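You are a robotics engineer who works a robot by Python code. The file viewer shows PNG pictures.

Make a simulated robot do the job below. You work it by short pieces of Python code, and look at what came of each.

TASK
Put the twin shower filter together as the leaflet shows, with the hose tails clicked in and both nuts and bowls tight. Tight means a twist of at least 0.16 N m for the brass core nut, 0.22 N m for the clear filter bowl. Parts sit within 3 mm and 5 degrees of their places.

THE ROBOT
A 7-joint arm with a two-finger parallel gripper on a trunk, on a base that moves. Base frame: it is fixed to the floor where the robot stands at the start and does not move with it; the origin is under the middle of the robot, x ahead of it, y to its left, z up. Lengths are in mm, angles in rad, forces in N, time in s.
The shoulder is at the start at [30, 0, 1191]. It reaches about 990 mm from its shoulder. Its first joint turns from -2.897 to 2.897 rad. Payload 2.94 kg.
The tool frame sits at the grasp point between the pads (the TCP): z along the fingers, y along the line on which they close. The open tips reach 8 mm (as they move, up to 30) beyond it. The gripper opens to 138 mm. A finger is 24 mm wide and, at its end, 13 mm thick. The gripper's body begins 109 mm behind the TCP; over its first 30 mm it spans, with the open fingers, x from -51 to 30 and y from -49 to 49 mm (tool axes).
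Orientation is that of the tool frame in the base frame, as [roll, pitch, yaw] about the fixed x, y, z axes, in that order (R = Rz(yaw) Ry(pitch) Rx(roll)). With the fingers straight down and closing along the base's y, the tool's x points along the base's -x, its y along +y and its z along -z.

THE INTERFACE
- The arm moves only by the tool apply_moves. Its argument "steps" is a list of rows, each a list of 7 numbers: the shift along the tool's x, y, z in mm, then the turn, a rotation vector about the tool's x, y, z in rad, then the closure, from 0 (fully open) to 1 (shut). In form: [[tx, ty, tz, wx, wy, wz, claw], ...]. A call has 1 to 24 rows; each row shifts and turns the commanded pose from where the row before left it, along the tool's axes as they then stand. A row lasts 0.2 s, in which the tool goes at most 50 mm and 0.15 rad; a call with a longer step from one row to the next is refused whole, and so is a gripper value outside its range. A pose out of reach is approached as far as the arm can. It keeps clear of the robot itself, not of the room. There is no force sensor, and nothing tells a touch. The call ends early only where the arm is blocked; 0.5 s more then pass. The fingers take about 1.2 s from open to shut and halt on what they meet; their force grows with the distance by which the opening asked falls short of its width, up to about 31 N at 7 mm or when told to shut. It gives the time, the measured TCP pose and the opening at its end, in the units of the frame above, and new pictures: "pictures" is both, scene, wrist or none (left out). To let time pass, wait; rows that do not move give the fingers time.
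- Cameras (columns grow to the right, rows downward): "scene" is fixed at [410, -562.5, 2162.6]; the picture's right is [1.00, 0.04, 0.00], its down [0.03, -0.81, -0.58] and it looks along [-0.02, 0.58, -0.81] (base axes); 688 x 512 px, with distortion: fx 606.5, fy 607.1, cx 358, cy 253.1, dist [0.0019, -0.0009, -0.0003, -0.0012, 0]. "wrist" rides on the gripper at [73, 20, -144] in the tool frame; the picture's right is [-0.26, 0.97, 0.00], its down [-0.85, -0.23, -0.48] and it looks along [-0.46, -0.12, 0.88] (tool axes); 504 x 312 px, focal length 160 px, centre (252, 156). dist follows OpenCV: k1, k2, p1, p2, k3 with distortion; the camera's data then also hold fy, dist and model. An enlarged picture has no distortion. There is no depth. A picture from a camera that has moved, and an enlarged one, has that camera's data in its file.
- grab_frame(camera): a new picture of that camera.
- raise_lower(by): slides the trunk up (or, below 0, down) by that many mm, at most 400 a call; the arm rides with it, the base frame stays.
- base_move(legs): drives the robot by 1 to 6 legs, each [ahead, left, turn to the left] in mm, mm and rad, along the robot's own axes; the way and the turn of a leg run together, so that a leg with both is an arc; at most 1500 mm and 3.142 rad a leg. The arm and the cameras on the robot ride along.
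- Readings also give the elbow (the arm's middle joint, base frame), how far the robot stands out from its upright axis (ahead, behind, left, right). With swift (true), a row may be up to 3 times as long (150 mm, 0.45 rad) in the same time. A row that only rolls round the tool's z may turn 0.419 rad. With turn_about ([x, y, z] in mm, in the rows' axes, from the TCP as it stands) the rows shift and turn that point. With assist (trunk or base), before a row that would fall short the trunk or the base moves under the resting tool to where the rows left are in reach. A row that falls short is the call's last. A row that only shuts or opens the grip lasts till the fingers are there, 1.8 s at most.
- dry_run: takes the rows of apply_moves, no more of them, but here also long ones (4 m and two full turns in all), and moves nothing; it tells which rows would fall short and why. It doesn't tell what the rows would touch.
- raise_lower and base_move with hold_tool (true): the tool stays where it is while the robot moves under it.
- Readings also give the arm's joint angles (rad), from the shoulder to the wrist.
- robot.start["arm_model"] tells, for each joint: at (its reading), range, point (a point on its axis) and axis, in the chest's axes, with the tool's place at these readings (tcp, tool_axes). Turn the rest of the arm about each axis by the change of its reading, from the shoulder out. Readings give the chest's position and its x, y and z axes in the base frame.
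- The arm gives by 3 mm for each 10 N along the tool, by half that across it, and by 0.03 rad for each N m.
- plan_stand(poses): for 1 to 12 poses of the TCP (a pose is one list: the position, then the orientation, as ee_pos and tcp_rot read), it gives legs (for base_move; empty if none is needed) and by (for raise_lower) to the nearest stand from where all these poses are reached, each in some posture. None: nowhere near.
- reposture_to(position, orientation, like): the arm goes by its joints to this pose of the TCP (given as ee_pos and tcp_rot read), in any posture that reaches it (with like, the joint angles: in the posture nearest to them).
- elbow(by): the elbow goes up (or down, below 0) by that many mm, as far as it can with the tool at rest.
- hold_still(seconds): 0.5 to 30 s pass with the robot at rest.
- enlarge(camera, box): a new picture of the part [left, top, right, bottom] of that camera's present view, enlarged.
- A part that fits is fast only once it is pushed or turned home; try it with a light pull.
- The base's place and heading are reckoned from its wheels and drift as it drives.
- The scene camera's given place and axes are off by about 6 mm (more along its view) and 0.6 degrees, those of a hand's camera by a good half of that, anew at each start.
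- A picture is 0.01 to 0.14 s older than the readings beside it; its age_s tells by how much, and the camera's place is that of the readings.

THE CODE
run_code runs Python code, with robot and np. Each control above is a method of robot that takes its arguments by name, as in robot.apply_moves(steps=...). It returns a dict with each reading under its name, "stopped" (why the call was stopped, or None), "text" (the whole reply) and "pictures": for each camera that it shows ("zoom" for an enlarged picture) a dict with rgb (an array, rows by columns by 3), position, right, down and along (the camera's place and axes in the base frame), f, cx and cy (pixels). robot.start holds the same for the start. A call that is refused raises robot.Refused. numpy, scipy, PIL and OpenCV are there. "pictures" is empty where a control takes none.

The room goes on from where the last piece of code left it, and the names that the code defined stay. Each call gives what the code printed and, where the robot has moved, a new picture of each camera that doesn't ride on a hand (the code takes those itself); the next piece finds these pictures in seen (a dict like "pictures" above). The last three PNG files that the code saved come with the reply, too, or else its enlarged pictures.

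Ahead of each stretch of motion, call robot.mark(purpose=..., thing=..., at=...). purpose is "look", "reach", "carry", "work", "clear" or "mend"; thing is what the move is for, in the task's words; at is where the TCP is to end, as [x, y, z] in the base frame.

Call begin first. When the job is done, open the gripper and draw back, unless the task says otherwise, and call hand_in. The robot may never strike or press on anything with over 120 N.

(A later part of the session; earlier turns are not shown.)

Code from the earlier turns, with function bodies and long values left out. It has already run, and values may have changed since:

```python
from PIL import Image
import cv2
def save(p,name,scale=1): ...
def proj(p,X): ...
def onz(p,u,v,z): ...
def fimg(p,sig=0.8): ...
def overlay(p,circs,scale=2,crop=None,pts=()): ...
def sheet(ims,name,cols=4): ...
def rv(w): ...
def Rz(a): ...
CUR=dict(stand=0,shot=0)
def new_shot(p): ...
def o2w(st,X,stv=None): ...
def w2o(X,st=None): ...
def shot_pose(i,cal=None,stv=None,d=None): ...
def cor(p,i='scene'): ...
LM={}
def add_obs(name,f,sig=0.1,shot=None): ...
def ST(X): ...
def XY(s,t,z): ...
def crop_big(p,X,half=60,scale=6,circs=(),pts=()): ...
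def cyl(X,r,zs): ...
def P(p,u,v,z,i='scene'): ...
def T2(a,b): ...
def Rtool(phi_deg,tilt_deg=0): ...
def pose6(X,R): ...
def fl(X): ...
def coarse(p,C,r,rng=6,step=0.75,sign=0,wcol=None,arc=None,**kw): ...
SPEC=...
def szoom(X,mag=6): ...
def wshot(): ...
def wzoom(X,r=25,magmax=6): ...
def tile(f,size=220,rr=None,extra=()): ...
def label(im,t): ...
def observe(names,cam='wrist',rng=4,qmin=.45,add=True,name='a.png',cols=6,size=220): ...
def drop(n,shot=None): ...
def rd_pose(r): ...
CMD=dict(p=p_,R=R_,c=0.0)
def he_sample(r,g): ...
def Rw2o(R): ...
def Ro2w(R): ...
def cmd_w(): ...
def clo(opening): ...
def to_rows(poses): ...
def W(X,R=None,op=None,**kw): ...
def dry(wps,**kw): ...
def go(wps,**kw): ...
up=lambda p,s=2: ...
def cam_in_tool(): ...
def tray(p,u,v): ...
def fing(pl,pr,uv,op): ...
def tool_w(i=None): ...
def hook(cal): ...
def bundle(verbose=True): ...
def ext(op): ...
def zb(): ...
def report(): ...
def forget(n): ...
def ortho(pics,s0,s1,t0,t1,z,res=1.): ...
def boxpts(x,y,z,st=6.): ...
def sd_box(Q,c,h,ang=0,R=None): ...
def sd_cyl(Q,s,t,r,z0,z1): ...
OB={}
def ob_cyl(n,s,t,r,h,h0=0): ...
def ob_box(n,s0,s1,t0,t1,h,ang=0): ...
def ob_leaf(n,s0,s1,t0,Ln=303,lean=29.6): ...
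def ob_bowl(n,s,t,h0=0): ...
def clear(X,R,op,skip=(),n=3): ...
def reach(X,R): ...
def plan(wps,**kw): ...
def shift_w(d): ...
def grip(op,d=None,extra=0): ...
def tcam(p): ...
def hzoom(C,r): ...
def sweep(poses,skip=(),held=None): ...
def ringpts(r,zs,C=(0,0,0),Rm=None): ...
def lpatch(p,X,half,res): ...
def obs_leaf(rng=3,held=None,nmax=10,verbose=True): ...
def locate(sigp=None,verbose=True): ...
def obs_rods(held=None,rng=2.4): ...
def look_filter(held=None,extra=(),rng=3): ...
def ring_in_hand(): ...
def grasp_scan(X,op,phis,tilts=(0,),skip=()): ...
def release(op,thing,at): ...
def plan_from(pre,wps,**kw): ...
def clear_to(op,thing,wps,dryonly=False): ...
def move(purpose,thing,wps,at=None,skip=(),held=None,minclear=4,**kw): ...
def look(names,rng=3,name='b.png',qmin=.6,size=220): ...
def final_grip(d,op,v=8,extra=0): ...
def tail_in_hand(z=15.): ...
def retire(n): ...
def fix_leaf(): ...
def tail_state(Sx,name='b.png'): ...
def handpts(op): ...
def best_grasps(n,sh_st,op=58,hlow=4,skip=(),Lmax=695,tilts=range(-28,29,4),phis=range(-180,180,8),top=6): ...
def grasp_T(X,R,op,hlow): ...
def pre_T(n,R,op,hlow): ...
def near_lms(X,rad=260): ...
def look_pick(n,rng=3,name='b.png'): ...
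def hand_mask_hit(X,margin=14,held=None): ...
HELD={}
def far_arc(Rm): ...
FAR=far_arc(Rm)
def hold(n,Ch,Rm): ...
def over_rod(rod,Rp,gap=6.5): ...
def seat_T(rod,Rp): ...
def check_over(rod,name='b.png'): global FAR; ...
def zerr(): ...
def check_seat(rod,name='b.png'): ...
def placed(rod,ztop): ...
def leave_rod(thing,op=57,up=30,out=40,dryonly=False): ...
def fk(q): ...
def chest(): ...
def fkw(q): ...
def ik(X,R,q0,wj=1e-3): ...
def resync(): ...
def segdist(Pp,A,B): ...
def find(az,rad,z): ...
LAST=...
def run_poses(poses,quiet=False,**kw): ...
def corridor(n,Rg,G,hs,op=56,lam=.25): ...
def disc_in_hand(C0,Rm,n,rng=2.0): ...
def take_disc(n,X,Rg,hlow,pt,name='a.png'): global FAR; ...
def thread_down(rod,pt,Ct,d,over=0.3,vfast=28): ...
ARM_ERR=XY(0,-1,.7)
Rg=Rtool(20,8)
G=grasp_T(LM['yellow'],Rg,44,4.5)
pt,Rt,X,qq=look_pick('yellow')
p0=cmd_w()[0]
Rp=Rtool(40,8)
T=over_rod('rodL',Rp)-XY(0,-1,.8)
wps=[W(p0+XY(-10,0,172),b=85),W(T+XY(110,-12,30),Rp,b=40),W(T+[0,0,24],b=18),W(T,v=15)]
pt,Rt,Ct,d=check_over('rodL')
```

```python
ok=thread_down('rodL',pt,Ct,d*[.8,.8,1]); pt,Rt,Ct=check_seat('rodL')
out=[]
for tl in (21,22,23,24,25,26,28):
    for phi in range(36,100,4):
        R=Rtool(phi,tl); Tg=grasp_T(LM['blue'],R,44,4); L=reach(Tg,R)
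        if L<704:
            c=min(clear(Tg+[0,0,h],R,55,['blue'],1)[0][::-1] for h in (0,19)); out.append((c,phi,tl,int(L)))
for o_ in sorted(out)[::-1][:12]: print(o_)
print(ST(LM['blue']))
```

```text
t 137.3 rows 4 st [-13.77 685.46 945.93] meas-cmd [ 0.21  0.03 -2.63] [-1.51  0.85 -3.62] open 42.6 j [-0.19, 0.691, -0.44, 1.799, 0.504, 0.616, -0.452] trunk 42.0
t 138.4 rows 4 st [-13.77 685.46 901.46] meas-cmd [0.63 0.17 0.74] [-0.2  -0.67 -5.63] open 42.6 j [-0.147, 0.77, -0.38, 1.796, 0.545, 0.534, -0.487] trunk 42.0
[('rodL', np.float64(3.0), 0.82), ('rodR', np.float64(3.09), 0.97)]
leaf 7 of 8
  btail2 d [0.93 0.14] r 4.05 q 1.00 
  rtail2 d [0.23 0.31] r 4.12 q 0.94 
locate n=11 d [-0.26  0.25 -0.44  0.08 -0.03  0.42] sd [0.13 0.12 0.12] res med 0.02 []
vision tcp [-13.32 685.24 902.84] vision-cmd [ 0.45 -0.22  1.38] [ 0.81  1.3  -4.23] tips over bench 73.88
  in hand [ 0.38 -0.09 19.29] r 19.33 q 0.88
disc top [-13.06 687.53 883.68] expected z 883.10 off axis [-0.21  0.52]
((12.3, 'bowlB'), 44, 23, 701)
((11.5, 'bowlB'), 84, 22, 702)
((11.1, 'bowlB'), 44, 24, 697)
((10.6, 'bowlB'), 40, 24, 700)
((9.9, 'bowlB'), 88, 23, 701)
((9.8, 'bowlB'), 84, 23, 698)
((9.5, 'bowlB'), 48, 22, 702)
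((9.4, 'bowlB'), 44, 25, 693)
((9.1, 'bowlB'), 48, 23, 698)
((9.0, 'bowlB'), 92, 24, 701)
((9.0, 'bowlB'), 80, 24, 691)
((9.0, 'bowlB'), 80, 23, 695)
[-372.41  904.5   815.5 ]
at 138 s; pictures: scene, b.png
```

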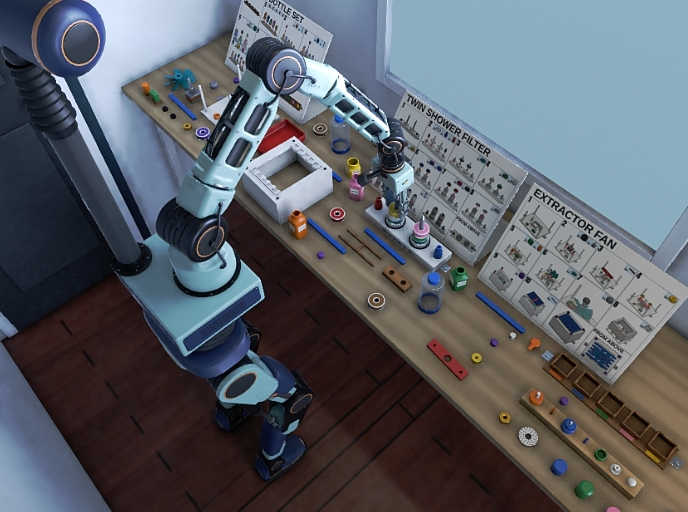

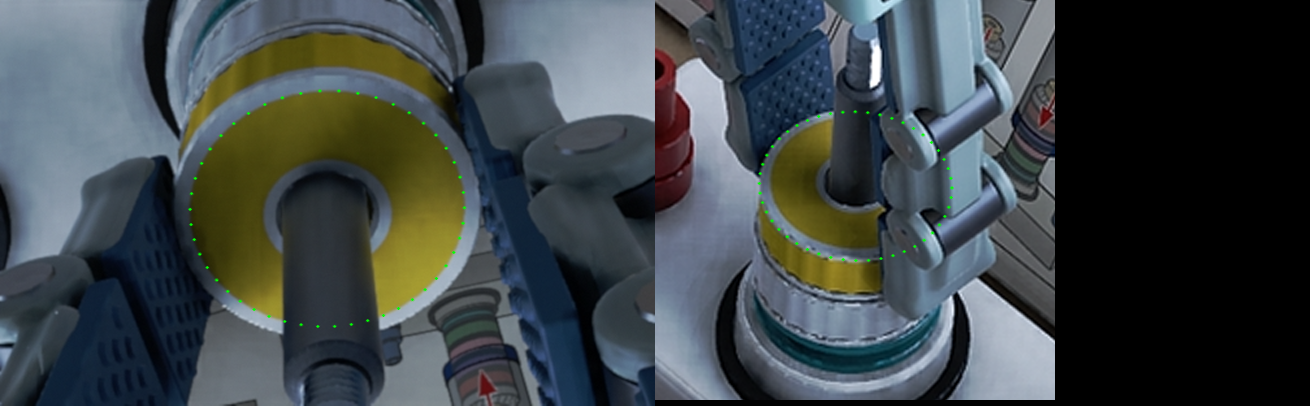

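```python
placed('rodL',883.5)
def nearest_pt(X,R,op,k):
    Hp=handpts(op); d=OB[k](ST(Hp@R.T+X)); i=d.argmin(); return round(float(d[i]),1),Hp[i]
for phi,tl in [(44,24),(42,24.5)]:
    R=Rtool(phi,tl); Tg=grasp_T(LM['blue'],R,44,4); print(phi,tl,reach(Tg,R),clear(Tg,R,55,['blue'],4),clear(Tg+[0,0,19],R,55,['blue'],4),nearest_pt(Tg,R,55,'bowlB'),nearest_pt(Tg,R,55,'facemist'))
R=Rtool(44,24); Tg=grasp_T(LM['blue'],R,44,4)
print([(h,o_.tolist(),c) for h,o_,c in corridor('blue',R,Tg,(35,60,90,130,170),55)])
print(robot.dry_run(steps=to_rows([(w2o(XY(-100,650,1010)),CMD['R'],.6),(w2o(Tg+[0,0,170]),Rw2o(R),.6),(w2o(Tg+[0,0,60]),Rw2o(R),.6),(w2o(Tg),Rw2o(R),.6),(w2o(Tg+XY(-2,5,-3)),Rw2o(R),.6)]))['text'])
```

```text
44 24 697.037239895015 [('bowlB', 11.1), ('facemist', 15.5), ('facemistN', 27.5), ('strB', 29.4)] [('facemist', 15.5), ('bowlB', 25.6), ('facemistN', 27.5), ('strB', 33.8)] (11.1, array([  84.17,    8.97, -132.34])) (15.5, array([-14.  ,  50.5 ,  -4.02]))
42 24.5 696.8997020071248 [('bowlB', 10.0), ('facemist', 15.0), ('facemistN', 27.0), ('strB', 29.6)] [('facemist', 15.0), ('bowlB', 24.0), ('facemistN', 27.0), ('strB', 33.9)] (10.0, array([  30.  ,  -26.38, -109.  ])) (15.0, array([-14.  ,  50.5 ,  -4.02]))
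[(35, [12.0, -6.0], ('facemist', 29.7)), (60, [12.0, -6.0], ('window', 34.1)), (90, [12.0, -6.0], ('window', 33.7)), (130, [12.0, -6.0], ('window', 33.7)), (170, [12.0, -6.0], ('window', 33.7))]
every row is in reach
at 138 s; pictures: scene
```

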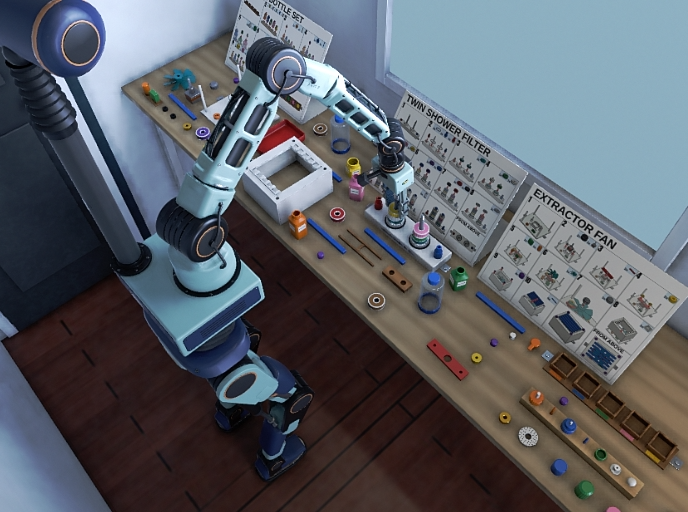

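```python
leave_rod('yellow filter disc',op=55,up=45,out=18)
Rg=Rtool(44,24); G=grasp_T(LM['blue'],Rg,44,4); T=G+[0,0,19]
move('reach','blue filter disc',[W(XY(-30,655,1010),b=30),W(XY(-300,740,1030),Rg,b=80),W(G+XY(12,-20,165),b=50),W(G+XY(12,-6,55),b=16,v=30),W(T-ARM_ERR,v=12)],at=G,minclear=8)
pt,Rt,X,qq=look_pick('blue'); save(CUR['w'],'w.png',2)
p=szoom(XY(-370,800,930),6); im=overlay(p,cyl(XY(-353,787.6,0),15,[zb()+129]),1.6)
Hp=handpts(55); Hp=Hp[Hp[:,0]>55]
for u,v in proj(p,Hp@Rt.T+pt)*1.6: cv2.circle(im,(int(u),int(v)),1,(255,0,0),-1)
Image.fromarray(im).save('a.png')
```

```text
clear 5 [('stackL', (-0.3, 0)), ('rodL', (16.2, 0)), ('rtail2', (19.9, 0)), ('stackR', (29.6, 0))]
t 140.2 rows 5 st [-15.34 667.53 960.46] meas-cmd [-1.57  1.08  0.64] [ 2.75 -0.76 -3.32] open 54.9 j [-0.227, 0.627, -0.471, 1.864, 0.496, 0.62, -0.452] trunk 42.0
reach 19 [('blue', (9.5, 18)), ('facemist', (15.1, 18)), ('rodL', (20.4, 0)), ('bowlB', (24.7, 18))]
t 144.4 rows 19 st [-372.54  898.    853.81] meas-cmd [ 0.57 -0.26 -1.11] [-0.24  1.    2.88] open 54.9 j [-0.576, 1.429, -0.506, 0.627, 0.389, 0.768, 0.37] trunk 42.0
  blue d [0.94 0.76] r 19.37 q 1.00 
  strB d [0.83 0.9 ] r 21.51 q 0.90 
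locate n=2 d [-1.24 -0.    0.12  0.05  0.29 -0.1 ] sd [0.34 0.28 0.38] res med 0.06 []
vision tcp [-371.8   897.29  854.48] vision-cmd [ 0.74 -0.71  0.67] [ 0.78  0.61 -0.35] tips over bench 28.49
blue seen [-372.37  904.46  815.5 ] map [-372.41  904.5   815.5 ] q 1.00
at 144 s; pictures: scene, b.png, w.png, a.png
```

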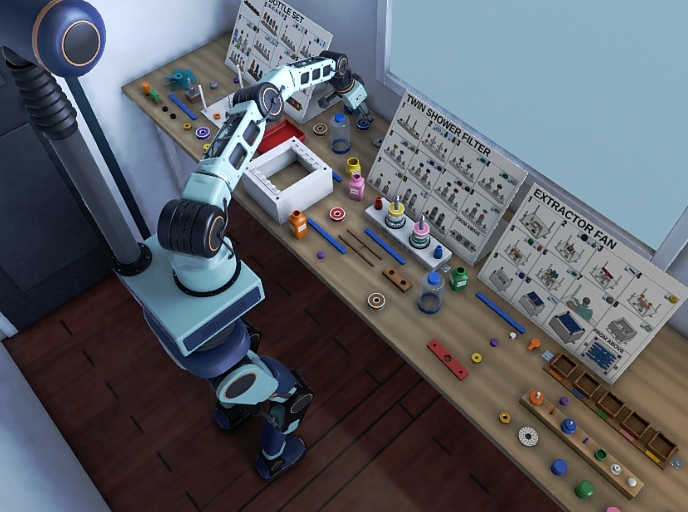

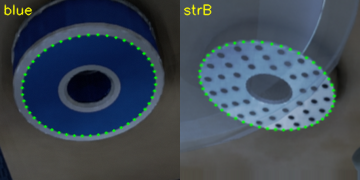

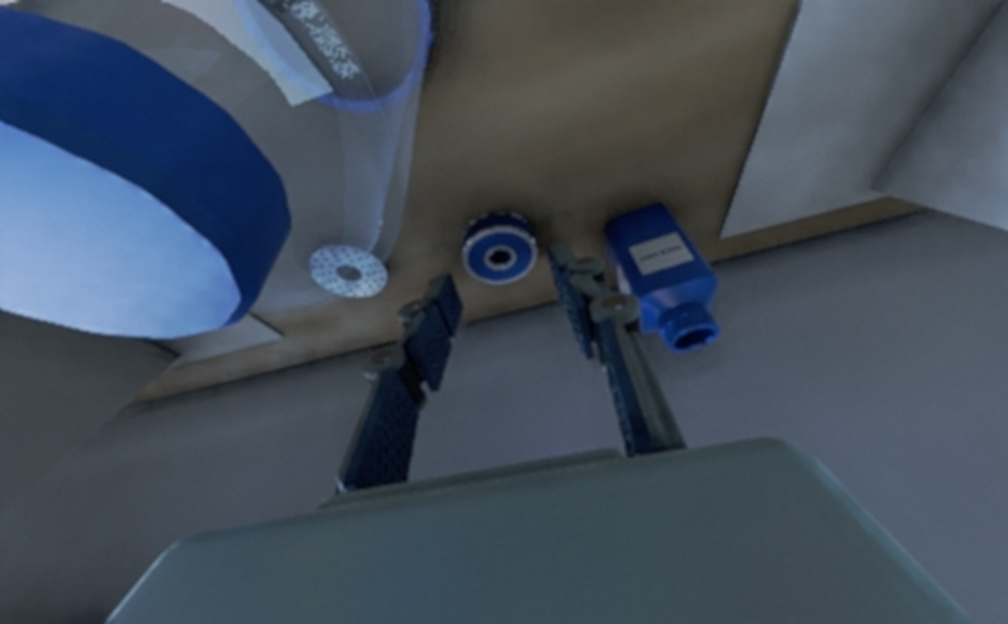

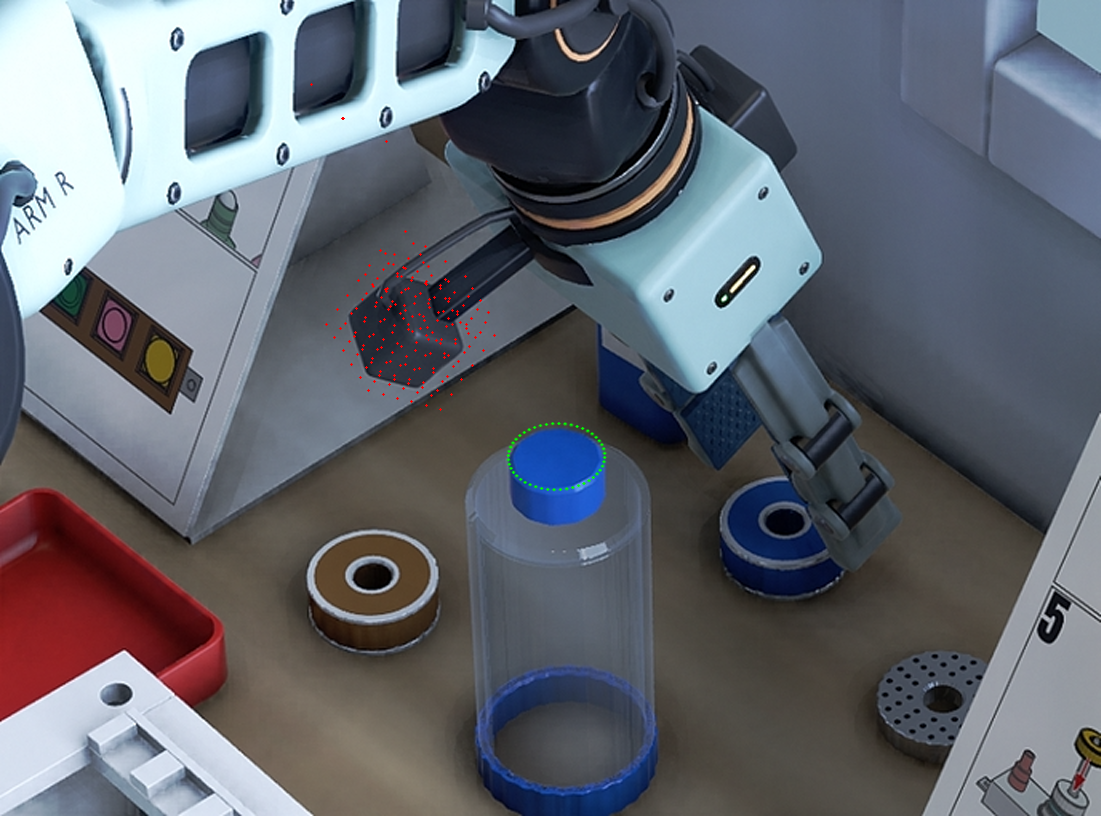

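```python
take_disc('blue',X,Rg,4,pt)
p0=cmd_w()[0]; Rp=Rtool(45,24); T=over_rod('rodL',Rp)-XY(0,-1,.8)
wps=[W(p0+XY(0,0,22),b=8,v=14),W(p0+XY(12,-6,58),b=16,v=26),W(p0+XY(12,-20,170),b=45),W(XY(-290,735,1025),Rp,b=70),W(T+XY(-70,0,28),b=40),W(T+[0,0,22],b=16),W(T,v=15)]
move('carry','blue filter disc',wps,at=seat_T('rodL',Rp),held=(44,HELD['pts']),minclear=6)
pt,Rt,Ct,d=check_over('rodL')
```

```text
final [ -0.7   -0.33 -19.27]
t 146.5 rows 5 st [-373.24  897.67  834.54] meas-cmd [-0.29  3.2   1.16] [-0.24  1.    2.88] open 42.4 j [-0.565, 1.48, -0.508, 0.569, 0.386, 0.77, 0.389] trunk 42.0
Traceback (most recent call last):
  File "code84", line 2, in <module>
    take_disc('blue',X,Rg,4,pt)
    ~~~~~~~~~^^^^^^^^^^^^^^^^^^
  File "code70", line 14, in take_disc
    r=final_grip(d,35,v=11,extra=1); assert 42.5<r['opening']<45.5
                                            ^^^^^^^^^^^^^^^^^^^^^^
AssertionError
at 147 s; pictures: scene
```

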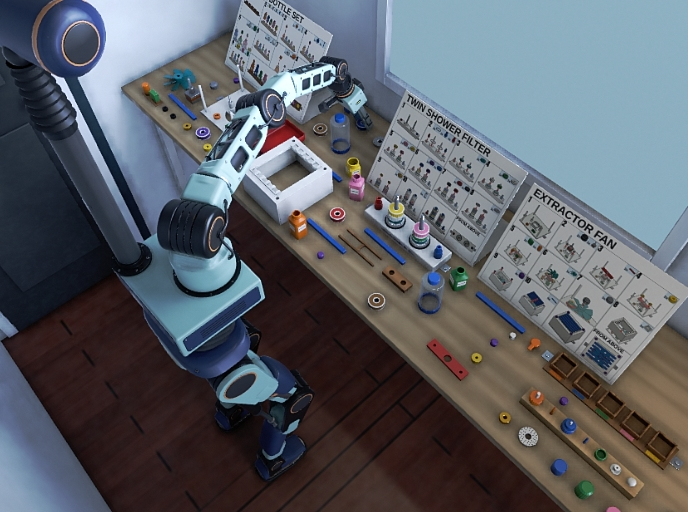

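```python
def after_grip(n,X,name='a.png'):
    global FAR
    wshot(); he_sample(LAST,CUR['w'])
    observe([k for k in near_lms(LM[n]) if k!=n and not hand_mask_hit(LM[k],SPEC[k][0]*.6)][:6],rng=3,name=None,qmin=.7); pt,Rt=locate()
    Rm=Rt.T; FAR=far_arc(Rm); C0=Rt.T@(np.array([X[0],X[1],LM[n][2]])-pt); C0[1]=0; print('  expected',C0)
    fs,q=disc_in_hand(C0,Rm,n); Image.fromarray(overlay(q,fs,1.3)).save(name)
    good=[f for f in fs if f['q']>.6]; assert good
    Ch=np.average([f['C'] for f in good],0,weights=[f['r'] for f in good]); hold(n,Ch,Rm); print('held',Ch); return Ch
def take_disc(n,X,Rg,hlow,pt,name='a.png'):
    G=grasp_T(X,Rg,44,hlow); d=G-pt; d[2]-=0.3; print('final',ST(d)); assert np.linalg.norm(d[:2])<6
    r=final_grip(d,35,v=11,extra=1); assert 41.5<r['opening']<45.5
    return after_grip(n,X,name)
after_grip('blue',X)
```

```text
strB d [-0.83 -0.74] r 21.30 q 0.88 
locate n=1 d [ 0.4  -0.04  0.5  -0.01 -0.19 -0.01] sd [0.8  0.28 0.66] res med 0.01 []
vision tcp [-373.03  898.43  834.96] vision-cmd [0.21 0.76 0.42] [-0.21 -0.8   0.52] tips over bench 8.27
  expected [ 2.39  0.   20.24]
  in hand [ 3.45 -0.   19.77] r 19.24 q 1.00
held [ 3.45 -0.   19.77]
at 147 s; pictures: a.png
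```

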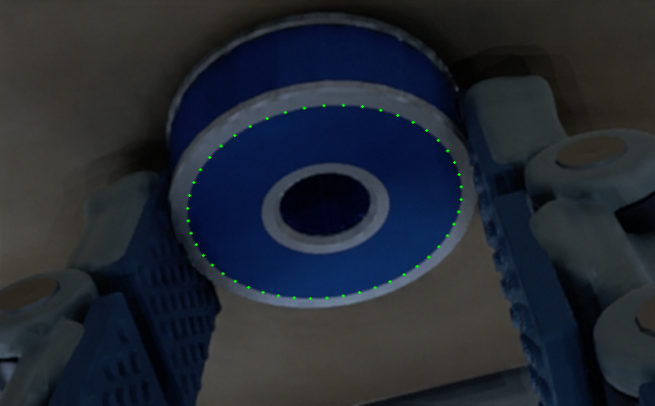

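```python
pc=cam_in_tool()[0]; hold('blue',pc+(HELD['Ch']-pc)*19.39/19.24,HELD['Rm']); print(HELD['Ch'])
p0=cmd_w()[0]; Rp=Rtool(45,24); T=over_rod('rodL',Rp)-XY(0,-1,.8)
wps=[W(p0+XY(0,0,22),b=8,v=14),W(p0+XY(12,-6,58),b=16,v=26),W(p0+XY(12,-20,170),b=45),W(XY(-290,735,1025),Rp,b=70),W(T+XY(-70,0,28),b=40),W(T+[0,0,22],b=16),W(T,v=15)]
move('carry','blue filter disc',wps,at=seat_T('rodL',Rp),held=(44,HELD['pts']),minclear=6)
pt,Rt,Ct,d=check_over('rodL')
```

```text
[ 2.94 -0.16 21.03]
carry 18 [('rodL', (7.2, 17)), ('bowlB', (14.3, 0)), ('facemist', (19.4, 0)), ('window', (29.9, 3))]
t 150.7 rows 18 st [-13.01 682.14 980.38] meas-cmd [-0.12 -0.13 -1.48] [-1.64 -0.43 -2.46] open 42.4 j [0.075, 0.473, -0.12, 2.07, 0.585, 0.223, -0.719] trunk 42.0
[('rodR', np.float64(3.08), 0.97)]
leaf 13 of 14
  btail2 d [ 0.27 -0.33] r 3.98 q 1.00 
  rtail2 d [ 0.76 -0.74] r 4.01 q 0.99 
locate n=16 d [-0.23  0.73  0.42  0.4   0.23 -1.34] sd [0.18 0.19 0.16] res med 0.06 [('lf22', 0.83)]
vision tcp [-13.19 680.51 979.59] vision-cmd [-0.18 -1.63 -0.79] [-1.05 -1.65 -1.19] tips over bench 152.89
  in hand [ 3.01 -0.13 21.  ] r 19.37 q 1.00
disc top [-13.02 686.28 959.17] bottom to rod tip [ 0.15  0.74 -4.91] tilt [-0.84  0.86] slip [ 0.07  0.03 -0.03]
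at 151 s; pictures: scene, b.png
```

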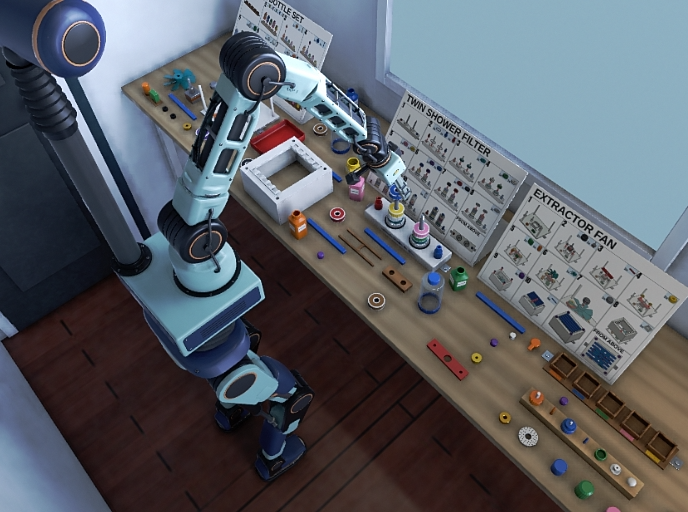

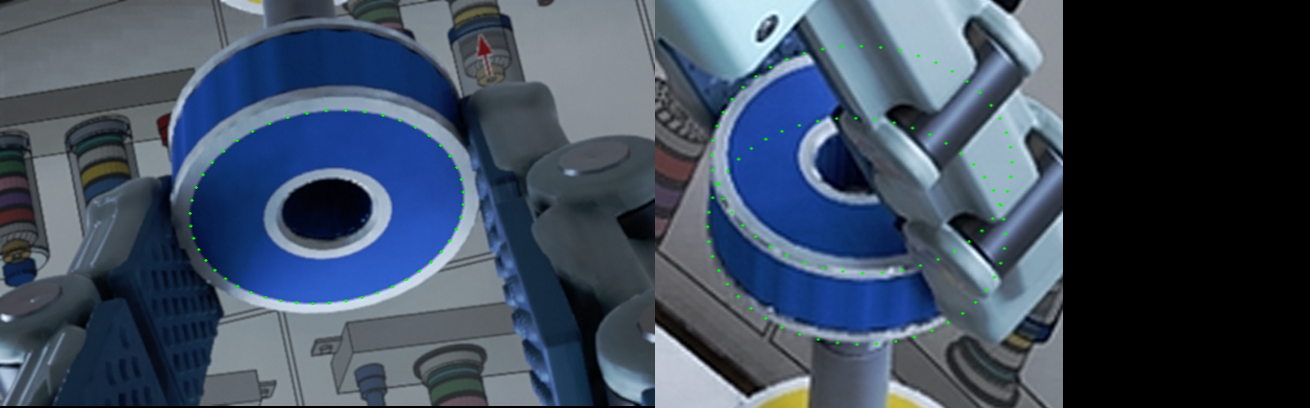

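```python
ok=thread_down('rodL',pt,Ct,d*.3+[0,0,d[2]*.7],vfast=16); pt,Rt,Ct=check_seat('rodL')
print(ST(LM['purple']))
for tl in (3,6):
    for phi in (60,75,90,105,120):
        R=Rtool(phi,tl); Tg=grasp_T(LM['purple'],R,44,4.5); print(phi,tl,'L %.0f'%reach(Tg,R),clear(Tg,R,56,['purple']))
```

```text
t 151.9 rows 4 st [-12.96 682.36 947.18] meas-cmd [ 1.18  1.41 -1.88] [-1.64 -0.43 -2.46] open 42.4 j [0.166, 0.55, -0.016, 2.07, 0.618, 0.136, -0.775] trunk 42.0
t 153.0 rows 3 st [-12.96 682.36 919.11] meas-cmd [-0.16  0.21  1.49] [-0.21 -1.82 -1.46] open 42.4 j [0.244, 0.613, 0.079, 2.073, 0.623, 0.054, -0.806] trunk 42.0
[('rodL', np.float64(3.21), 0.33), ('rodR', np.float64(3.13), 0.9)]
leaf 10 of 14
  btail2 d [-0.37  1.11] r 4.00 q 1.00 
  rtail2 d [-0.79  1.16] r 4.08 q 0.93 
locate n=13 d [-0.21 -0.54 -0.47 -1.79 -0.61 -1.14] sd [0.17 0.16 0.16] res med 0.06 [('lf22', 0.79)]
vision tcp [-13.32 680.85 919.85] vision-cmd [-0.36 -1.51  0.74] [ 1.1  -0.37 -0.69] tips over bench 93.17
  in hand [ 3.01 -0.14 21.  ] r 19.37 q 0.89
disc top [-13.15 686.74 899.45] expected z 899.50 off axis [-0.3  -0.27]
[-691.38  503.46  815.5 ]
60 3 L 690 [('nutB', 10.3), ('ynut2', 18.3), ('fanbase', 33.6)]
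75 3 L 688 [('nutB', 9.1), ('fanbase', 25.0), ('ynut2', 28.5)]
90 3 L 686 [('nutB', 10.1), ('fanbase', 18.6), ('ynut2', 36.8)]
105 3 L 686 [('fanbase', 14.7), ('nutB', 17.9), ('ynut2', 44.6)]
120 3 L 686 [('fanbase', 13.6), ('nutB', 28.1), ('ynut2', 43.7)]
60 6 L 680 [('nutB', 10.3), ('ynut2', 18.8), ('fanbase', 33.0)]
75 6 L 675 [('nutB', 9.1), ('fanbase', 24.4), ('ynut2', 28.9)]
90 6 L 672 [('nutB', 9.6), ('fanbase', 18.1), ('ynut2', 37.1)]
105 6 L 671 [('fanbase', 14.3), ('nutB', 17.2), ('ynut2', 44.9)]
120 6 L 672 [('fanbase', 13.5), ('nutB', 27.4), ('ynut2', 44.0)]
at 153 s; pictures: scene, b.png
```

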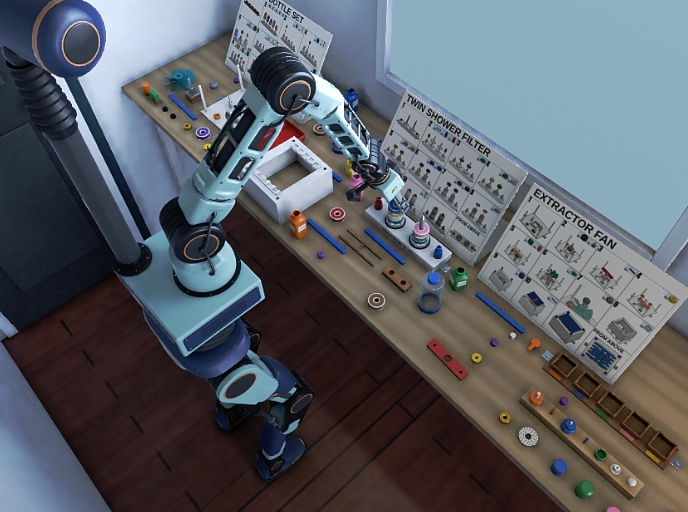

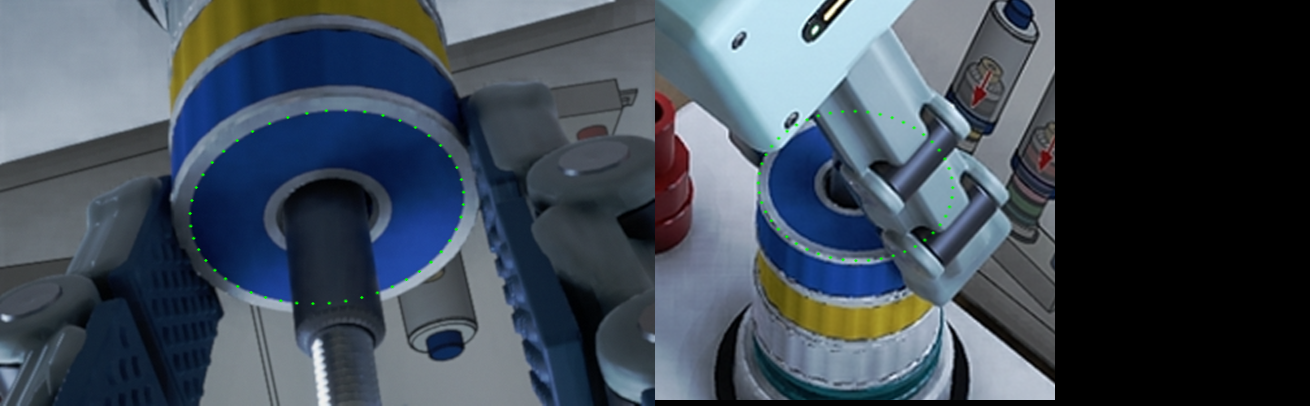

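```python
placed('rodL',899.5)
p=szoom(XY(-690,560,830),5); 
im=overlay(p,[],1.7,pts=[XY(s,t,zb()+h) for s,t in [(-607,575),(-757,575),(-607,718)] for h in (8,55,105)]+[XY(-588,560,zb()+8),XY(-775,560,zb()+8)]); Image.fromarray(im).save('a.png')
```

```text
at 153 s; pictures: a.png
```

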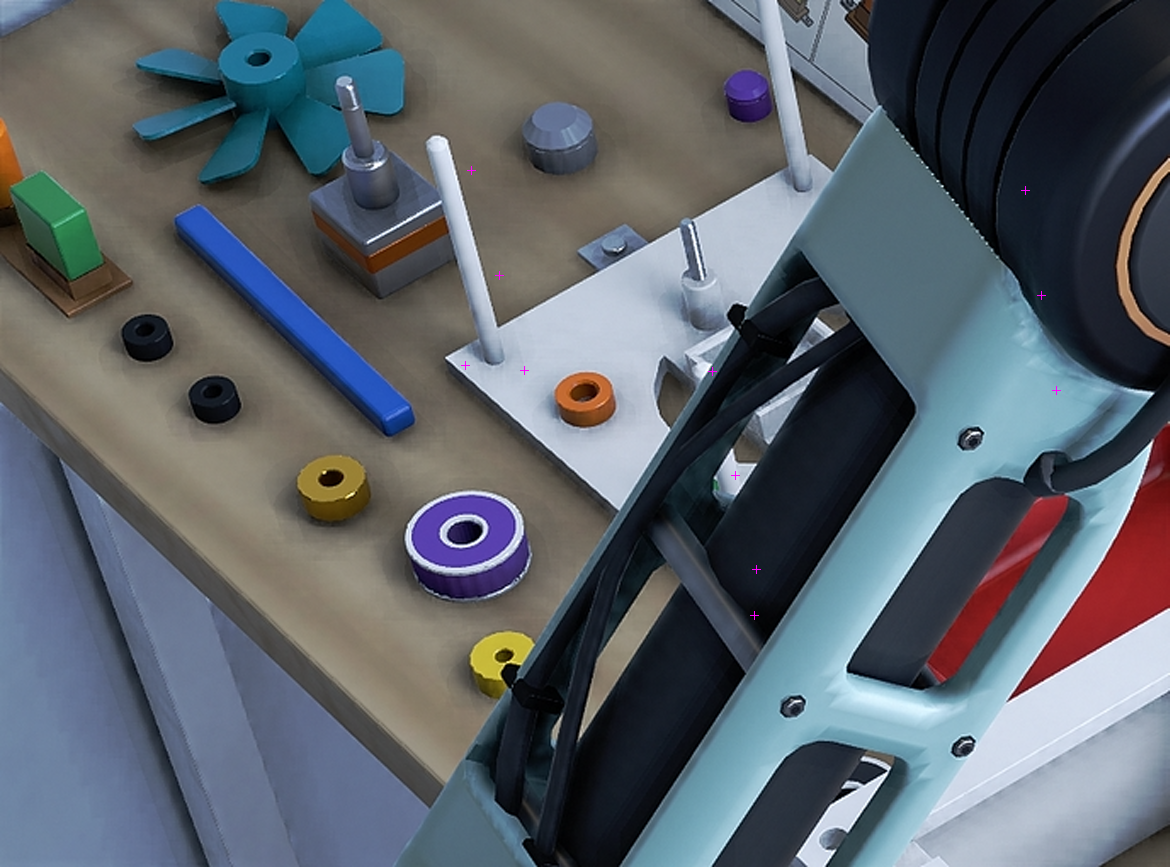

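```python
pq=lambda u,v,z:ST(onz(p,u/1.7,v/1.7,z))
print(pq(493,357,zb()+6),[pq(437,143,zb()+h) for h in (110,120)],pq(400,415,zb()+8),pq(380,240,zb()+30))
for k,(s,t) in dict(fanpost=(-606,722),fanpost2=(-604,569),fanpost3=(-770,570),fanpost4=(-770,730)).items(): ob_cyl(k,s,t,5,120)
ob_box('fanbase',-783,-588,555,740,8); ob_box('bar4',-930,-772,514,532,9); ob_box('motor',-875,-825,555,605,80)
leave_rod('blue filter disc',op=56,up=40,out=22)
Rg=Rtool(104,3); G=grasp_T(LM['purple'],Rg,44,4.5); T=G+[0,0,18.5]; ARM_ERR=XY(-.5,-1,.3)
move('reach','purple filter disc',[W(XY(-25,640,1005),b=35),W(G+XY(20,-10,168),Rg,b=75),W(T-ARM_ERR,v=26)],at=G,minclear=8)
pt,Rt,X,qq=look_pick('purple')
```

```text
[-773.91  571.57  805.51] [array([-773.21,  571.91,  909.51]), array([-761.58,  566.49,  919.51])] [-769.18  525.61  807.51] [-833.69  566.12  829.51]
clear 5 [('stackL', (0.7, 0)), ('rodL', (17.1, 0)), ('rtail2', (29.0, 0)), ('stackR', (31.7, 0))]
t 154.7 rows 5 st [-12.96 660.36 973.11] meas-cmd [ 0.88 -0.42 -2.51] [ 1.18 -0.39 -0.57] open 55.6 j [0.164, 0.449, -0.03, 2.147, 0.597, 0.159, -0.763] trunk 42.0
reach 23 [('purple', (9.4, 22)), ('fanbase', (19.5, 22)), ('nutB', (20.8, 22)), ('rodL', (28.5, 0))]
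t 159.6 rows 23 st [-690.22  504.06  852.48] meas-cmd [-1.18  0.92 -0.08] [-2.24  3.11  1.63] open 55.6 j [-1.103, 1.293, -0.145, 0.771, 0.162, 1.033, -0.049] trunk 42.0
  purple d [0.96 0.33] r 19.50 q 1.00 
  ynut2 d [1.56 0.12] r 3.53 q 0.93 
locate n=2 d [-0.94  1.01 -1.2   0.14  0.25  0.01] sd [0.24 0.27 0.54] res med 0.10 []
vision tcp [-689.85  504.8   852.72] vision-cmd [0.37 0.74 0.24] [-3.64  1.53  0.39] tips over bench 24.32
purple seen [-691.46  503.48  815.5 ] map [-691.38  503.46  815.5 ] q 1.00
at 160 s; pictures: scene, b.png
```

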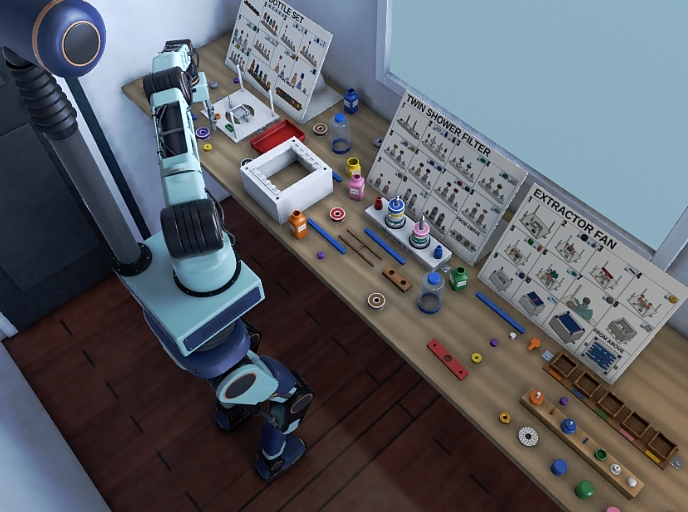

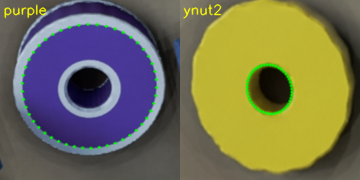

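```python
def rescale():
    fs,q=disc_in_hand(HELD['Ch'],HELD['Rm'],HELD['n']); pc=cam_in_tool()[0]; k=19.39/fs[0]['r']
    if fs[0]['q']>.8: hold(HELD['n'],pc+(fs[0]['C']-pc)*(1+.8*(k-1)),HELD['Rm']); print('rescaled',HELD['Ch'])
take_disc('purple',X,Rg,4.5,pt); rescale()
p0=cmd_w()[0]; Rp=Rtool(45,3); T=over_rod('rodR',Rp)-XY(0,-1,.6)
wps=[W(p0+XY(10,-5,182),b=80),W(T+XY(-130,-22,32),Rp,b=50),W(T+[0,0,24],b=18),W(T,v=15)]
move('carry','purple filter disc',wps,at=seat_T('rodR',Rp),held=(44,HELD['pts']),minclear=6)
pt,Rt,Ct,d=check_over('rodR')
```

```text
final [ -0.95  -1.72 -18.74]
t 161.7 rows 5 st [-691.17  502.34  833.74] meas-cmd [-1.32  0.75 -0.64] [-2.24  3.11  1.63] open 43.5 j [-1.105, 1.332, -0.141, 0.745, 0.162, 1.019, -0.042] trunk 42.0
  ynut2 d [ 2.   -0.67] r 3.50 q 0.92 
locate n=1 d [-0.93  1.76  0.07  0.41  0.21  0.09] sd [0.28 0.27 0.98] res med 0.04 []
vision tcp [-692.25  502.06  833.22] vision-cmd [-1.08 -0.28 -0.51] [-2.46  0.91  3.1 ] tips over bench 4.05
  expected [ 0.87  0.   17.7 ]
  in hand [ 1.34  0.07 17.68] r 19.25 q 1.00
held [ 1.34  0.07 17.68]
  in hand [ 1.34  0.08 17.67] r 19.25 q 1.00
rescaled [ 0.95 -0.04 18.59]
carry 24 [('rodR', (7.4, 23)), ('fanbase', (16.1, 0)), ('nutB', (19.2, 0)), ('ynut2', (29.6, 0))]
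t 166.9 rows 24 st [ 81.24 687.42 978.75] meas-cmd [-2.2   0.2  -1.25] [-3.47 -1.64  0.01] open 43.5 j [-0.01, 0.728, -0.464, 1.599, 0.421, 0.866, -0.618] trunk 42.0
[('rodL', np.float64(2.99), 0.92)]
leaf 14 of 14
  btail2 d [0.97 0.93] r 3.95 q 1.00 
  rtail2 d [0.38 0.96] r 3.97 q 0.96 
locate n=17 d [-0.71 -0.07 -0.62  0.15  1.09 -0.04] sd [0.19 0.15 0.18] res med 0.03 []
vision tcp [ 80.22 685.38 978.25] vision-cmd [-1.02 -2.04 -0.5 ] [-1.68 -3.43  0.73] tips over bench 149.08
  in hand [ 0.98 -0.04 18.59] r 19.35 q 1.00
disc top [ 80.32 685.34 959.64] bottom to rod tip [ 0.86  1.12 -5.4 ] tilt [-6.01  1.19] slip [ 0.03 -0.   -0.  ]
at 167 s; pictures: scene, a.png, b.png
```

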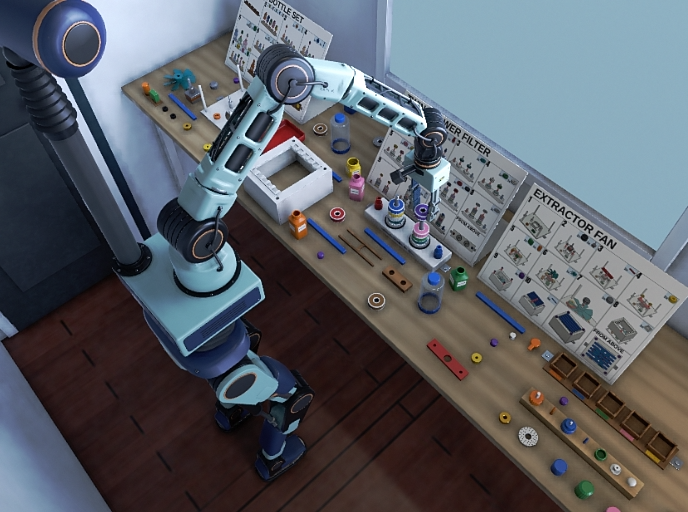

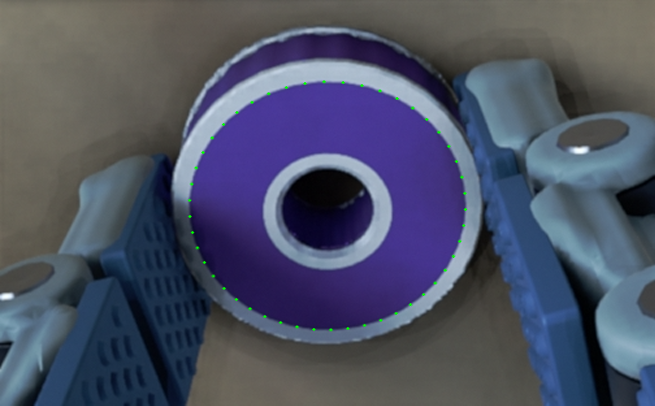

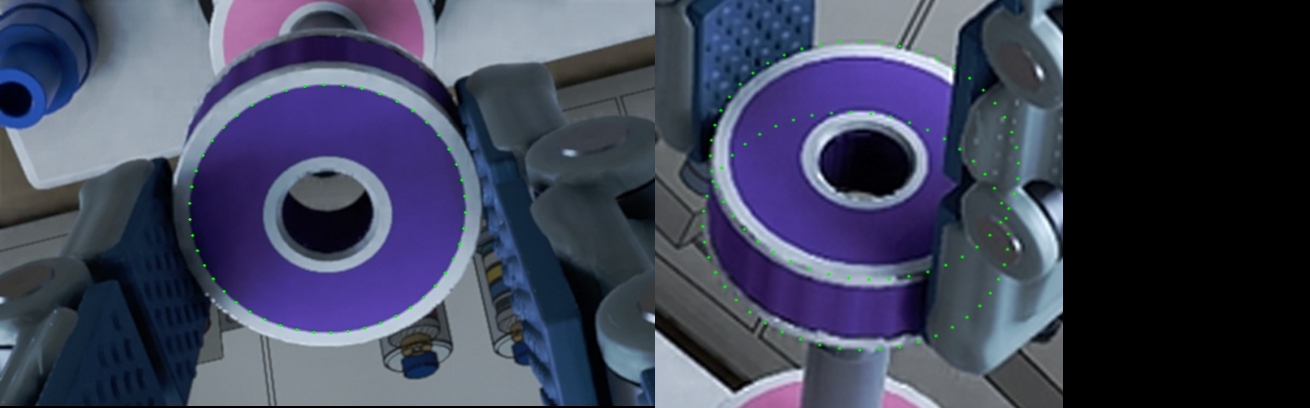

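```python
ok=thread_down('rodR',pt,Ct,d*[.75,.7,1]); pt,Rt,Ct=check_seat('rodR')
for n in ('red','black'):
    print(n,ST(LM[n]))
    for phi in (30,45,60,75,90,105):
        R=Rtool(phi,0); Tg=grasp_T(LM[n],R,44,4.5); print(phi,'L %.0f'%reach(Tg,R),clear(Tg,R,56,[n]))
```

```text
t 168.2 rows 4 st [ 81.9  688.25 945.35] meas-cmd [-0.01 -0.08 -1.25] [-2.01  2.76  2.22] open 43.5 j [0.002, 0.794, -0.452, 1.597, 0.466, 0.812, -0.653] trunk 42.0
t 169.1 rows 3 st [ 81.9  688.25 917.12] meas-cmd [-0.15 -0.22  0.88] [-4.91 -0.25  1.01] open 43.5 j [0.016, 0.838, -0.429, 1.6, 0.483, 0.761, -0.663] trunk 42.0
[('rodL', np.float64(2.95), 0.93), ('rodR', np.float64(2.99), 1.0)]
leaf 13 of 13
  btail2 d [ 0.18 -0.06] r 4.01 q 1.00 
  rtail2 d [ 1.27 -0.03] r 3.96 q 0.93 
locate n=17 d [-0.54  0.21  0.92 -0.2   0.4   0.39] sd [0.13 0.1  0.13] res med 0.02 []
vision tcp [ 81.17 686.97 918.48] vision-cmd [-0.73 -1.28  1.37] [-3.05 -2.99  0.66] tips over bench 89.30
  in hand [ 0.98 -0.06 18.59] r 19.37 q 0.92
disc top [ 81.26 686.94 899.87] expected z 899.30 off axis [-0.02  0.5 ]
red [-151.74  592.87  815.49]
30 L 447 [('H', 13.9), ('housing', 26.1), ('bar3', 42.7)]
45 L 447 [('H', 13.7), ('housing', 27.5), ('plate', 42.4)]
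60 L 447 [('H', 13.9), ('housing', 26.1), ('plate', 30.8)]
75 L 447 [('H', 22.3), ('plate', 24.3), ('housing', 28.5)]
90 L 447 [('plate', 25.9), ('bar3', 27.4), ('H', 32.3)]
105 L 447 [('bar3', 23.4), ('plate', 24.6), ('shampoo', 33.2)]
black [-482.78  524.46  815.51]
30 L 544 [('housing', 12.0), ('tray', 33.3), ('fanbase', 65.4)]
45 L 544 [('housing', 13.4), ('tray', 44.1), ('fanbase', 63.6)]
60 L 544 [('housing', 12.0), ('tray', 34.8), ('fanbase', 66.6)]
75 L 544 [('housing', 14.4), ('tray', 24.3), ('fanbase', 74.7)]
90 L 544 [('tray', 17.1), ('housing', 20.3), ('fanpost2', 73.7)]
105 L 544 [('tray', 13.9), ('housing', 29.4), ('fanpost2', 76.1)]
at 169 s; pictures: scene, b.png
```

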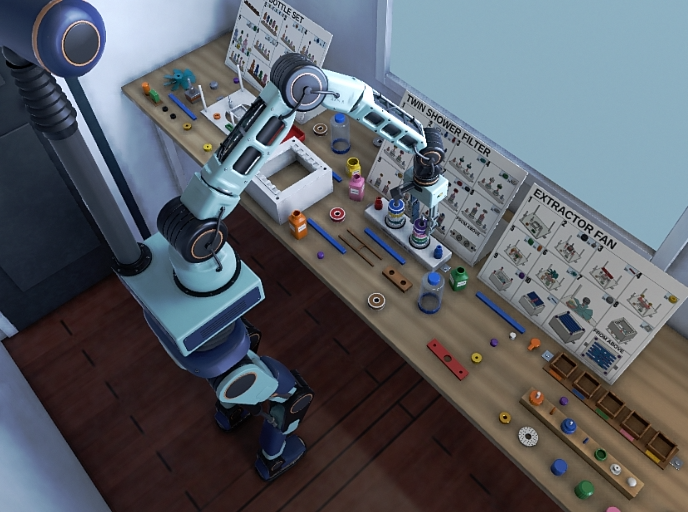

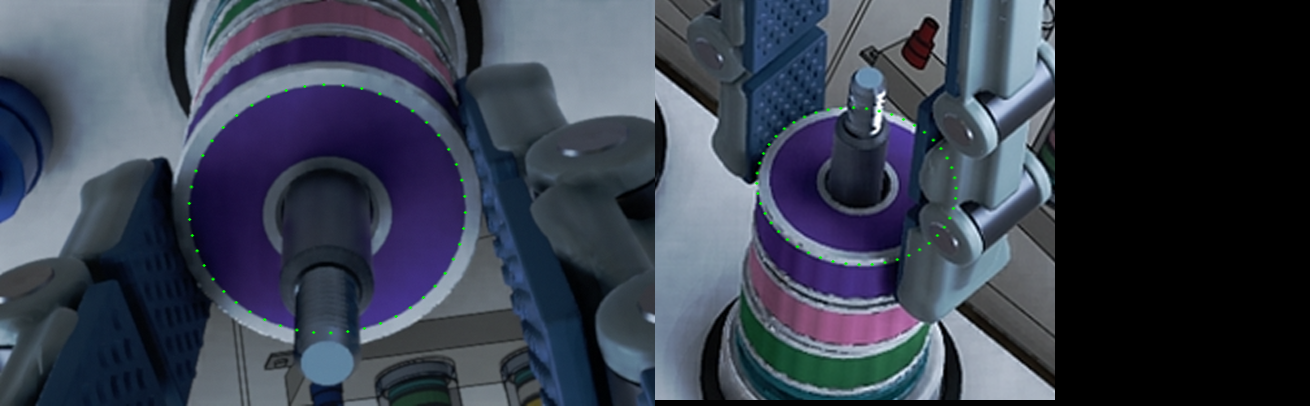

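```python
placed('rodR',899.6); leave_rod('purple filter disc',op=56,up=26,out=34)
Rg=Rtool(45,0); G=grasp_T(LM['red'],Rg,44,4.5); T=G+[0,0,18.5]
move('reach','red filter disc',[W(XY(60,605,968),b=30),W(G+XY(8,0,118),Rg,b=60),W(T-ARM_ERR,v=24)],at=G,minclear=8)
pt,Rt,X,qq=look_pick('red')
```

```text
clear 5 [('stackR', (0.1, 0)), ('rodR', (16.1, 0)), ('stackL', (28.4, 0)), ('btail2', (28.9, 0))]
t 170.8 rows 5 st [ 81.9  654.25 957.12] meas-cmd [-2.43  0.12 -1.22] [-3.5  -0.23  2.06] open 56.3 j [-0.003, 0.698, -0.454, 1.735, 0.443, 0.761, -0.675] trunk 42.0
reach 12 [('red', (9.7, 11)), ('H', (22.4, 11)), ('housing', (28.0, 11)), ('rodR', (30.2, 0))]
t 173.6 rows 12 st [-151.24  593.87  851.89] meas-cmd [ 1.82  0.96 -1.29] [ 1.13 -0.27  1.19] open 56.3 j [-0.415, 0.784, -0.328, 1.986, 0.541, 0.456, -0.319] trunk 42.0
  red d [-0.35 -0.58] r 19.23 q 1.00 
  rtail2 d [-1.02 -1.5 ] r 4.02 q 1.00 
locate n=2 d [ 0.29 -0.04  0.93  0.11 -0.26 -0.14] sd [0.27 0.26 0.35] res med 0.03 []
vision tcp [-150.15  593.49  851.56] vision-cmd [ 1.1  -0.37 -0.34] [4.46 0.06 0.45] tips over bench 23.17
red seen [-151.73  592.87  815.49] map [-151.74  592.87  815.49] q 1.00
at 174 s; pictures: scene, b.png
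```

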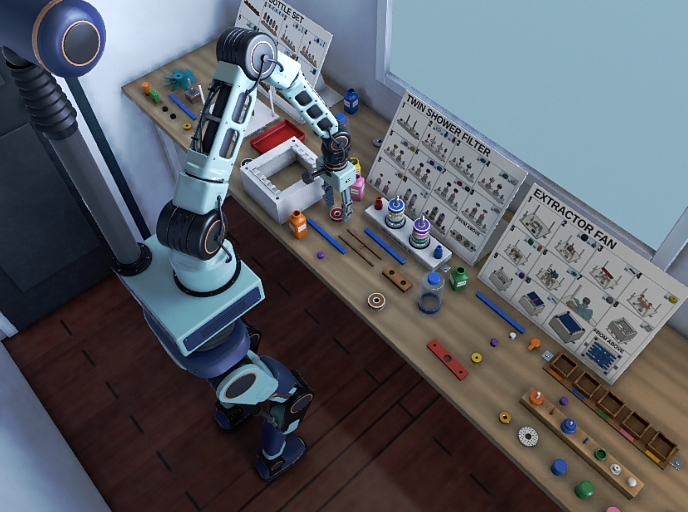

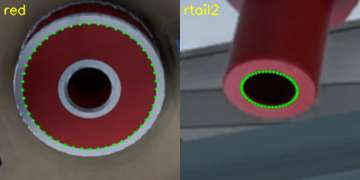

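```python
take_disc('red',X,Rg,4.5,pt)
p0=cmd_w()[0]; Rp=Rtool(45,0); T=over_rod('rodR',Rp)-XY(-.3,-1.2,0)
wps=[W(p0+XY(5,0,110),b=65),W(T+XY(-40,-52,26),Rp,b=35),W(T+[0,0,22],b=17),W(T,v=15)]
move('carry','red filter disc',wps,at=seat_T('rodR',Rp),held=(44,HELD['pts']),minclear=6)
pt,Rt,Ct,d=check_over('rodR')
```

```text
final [ -1.58  -0.62 -18.16]
t 175.6 rows 5 st [-152.82  593.24  833.73] meas-cmd [ 0.2  -0.58 -1.13] [ 0.31 -1.12 -0.81] open 44.2 j [-0.401, 0.824, -0.3, 1.976, 0.559, 0.421, -0.325] trunk 42.0
no obs
vision tcp [-152.82  593.49  832.6 ] vision-cmd [ 0.    0.25 -1.13] [2.81 0.59 0.81] tips over bench 3.41
  expected [ 0.67  0.   17.11]
  in hand [ 0.46  0.02 17.11] r 19.23 q 1.00
held [ 0.46  0.02 17.11]
carry 12 [('rodR', (8.0, 11)), ('H', (21.0, 0)), ('housing', (32.6, 0)), ('rodL', (39.7, 6))]
t 178.5 rows 12 st [ 81.6  688.1  977.85] meas-cmd [-0.56  1.07 -1.95] [ 3.21 -5.31  1.19] open 44.2 j [-0.023, 0.773, -0.492, 1.532, 0.421, 0.941, -0.602] trunk 42.0
[('rodL', np.float64(2.97), 0.92)]
leaf 14 of 14
  btail2 d [-0.26  0.82] r 3.92 q 1.00 
  rtail2 d [1.01 0.89] r 3.95 q 0.96 
locate n=17 d [-0.68 -0.65  1.4  -0.2   1.    0.34] sd [0.2  0.16 0.19] res med 0.03 []
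vision tcp [ 81.18 687.68 977.98] vision-cmd [-0.41 -0.42  0.14] [ 3.66 -0.82 -0.76] tips over bench 148.80
  in hand [ 0.45  0.02 17.11] r 19.23 q 1.00
disc top [ 81.18 687.29 960.87] bottom to rod tip [ 0.07 -0.87 -6.63] tilt [-1.41 -0.85] slip [-0.01 -0.    0.  ]
at 178 s; pictures: scene, a.png, b.png
```

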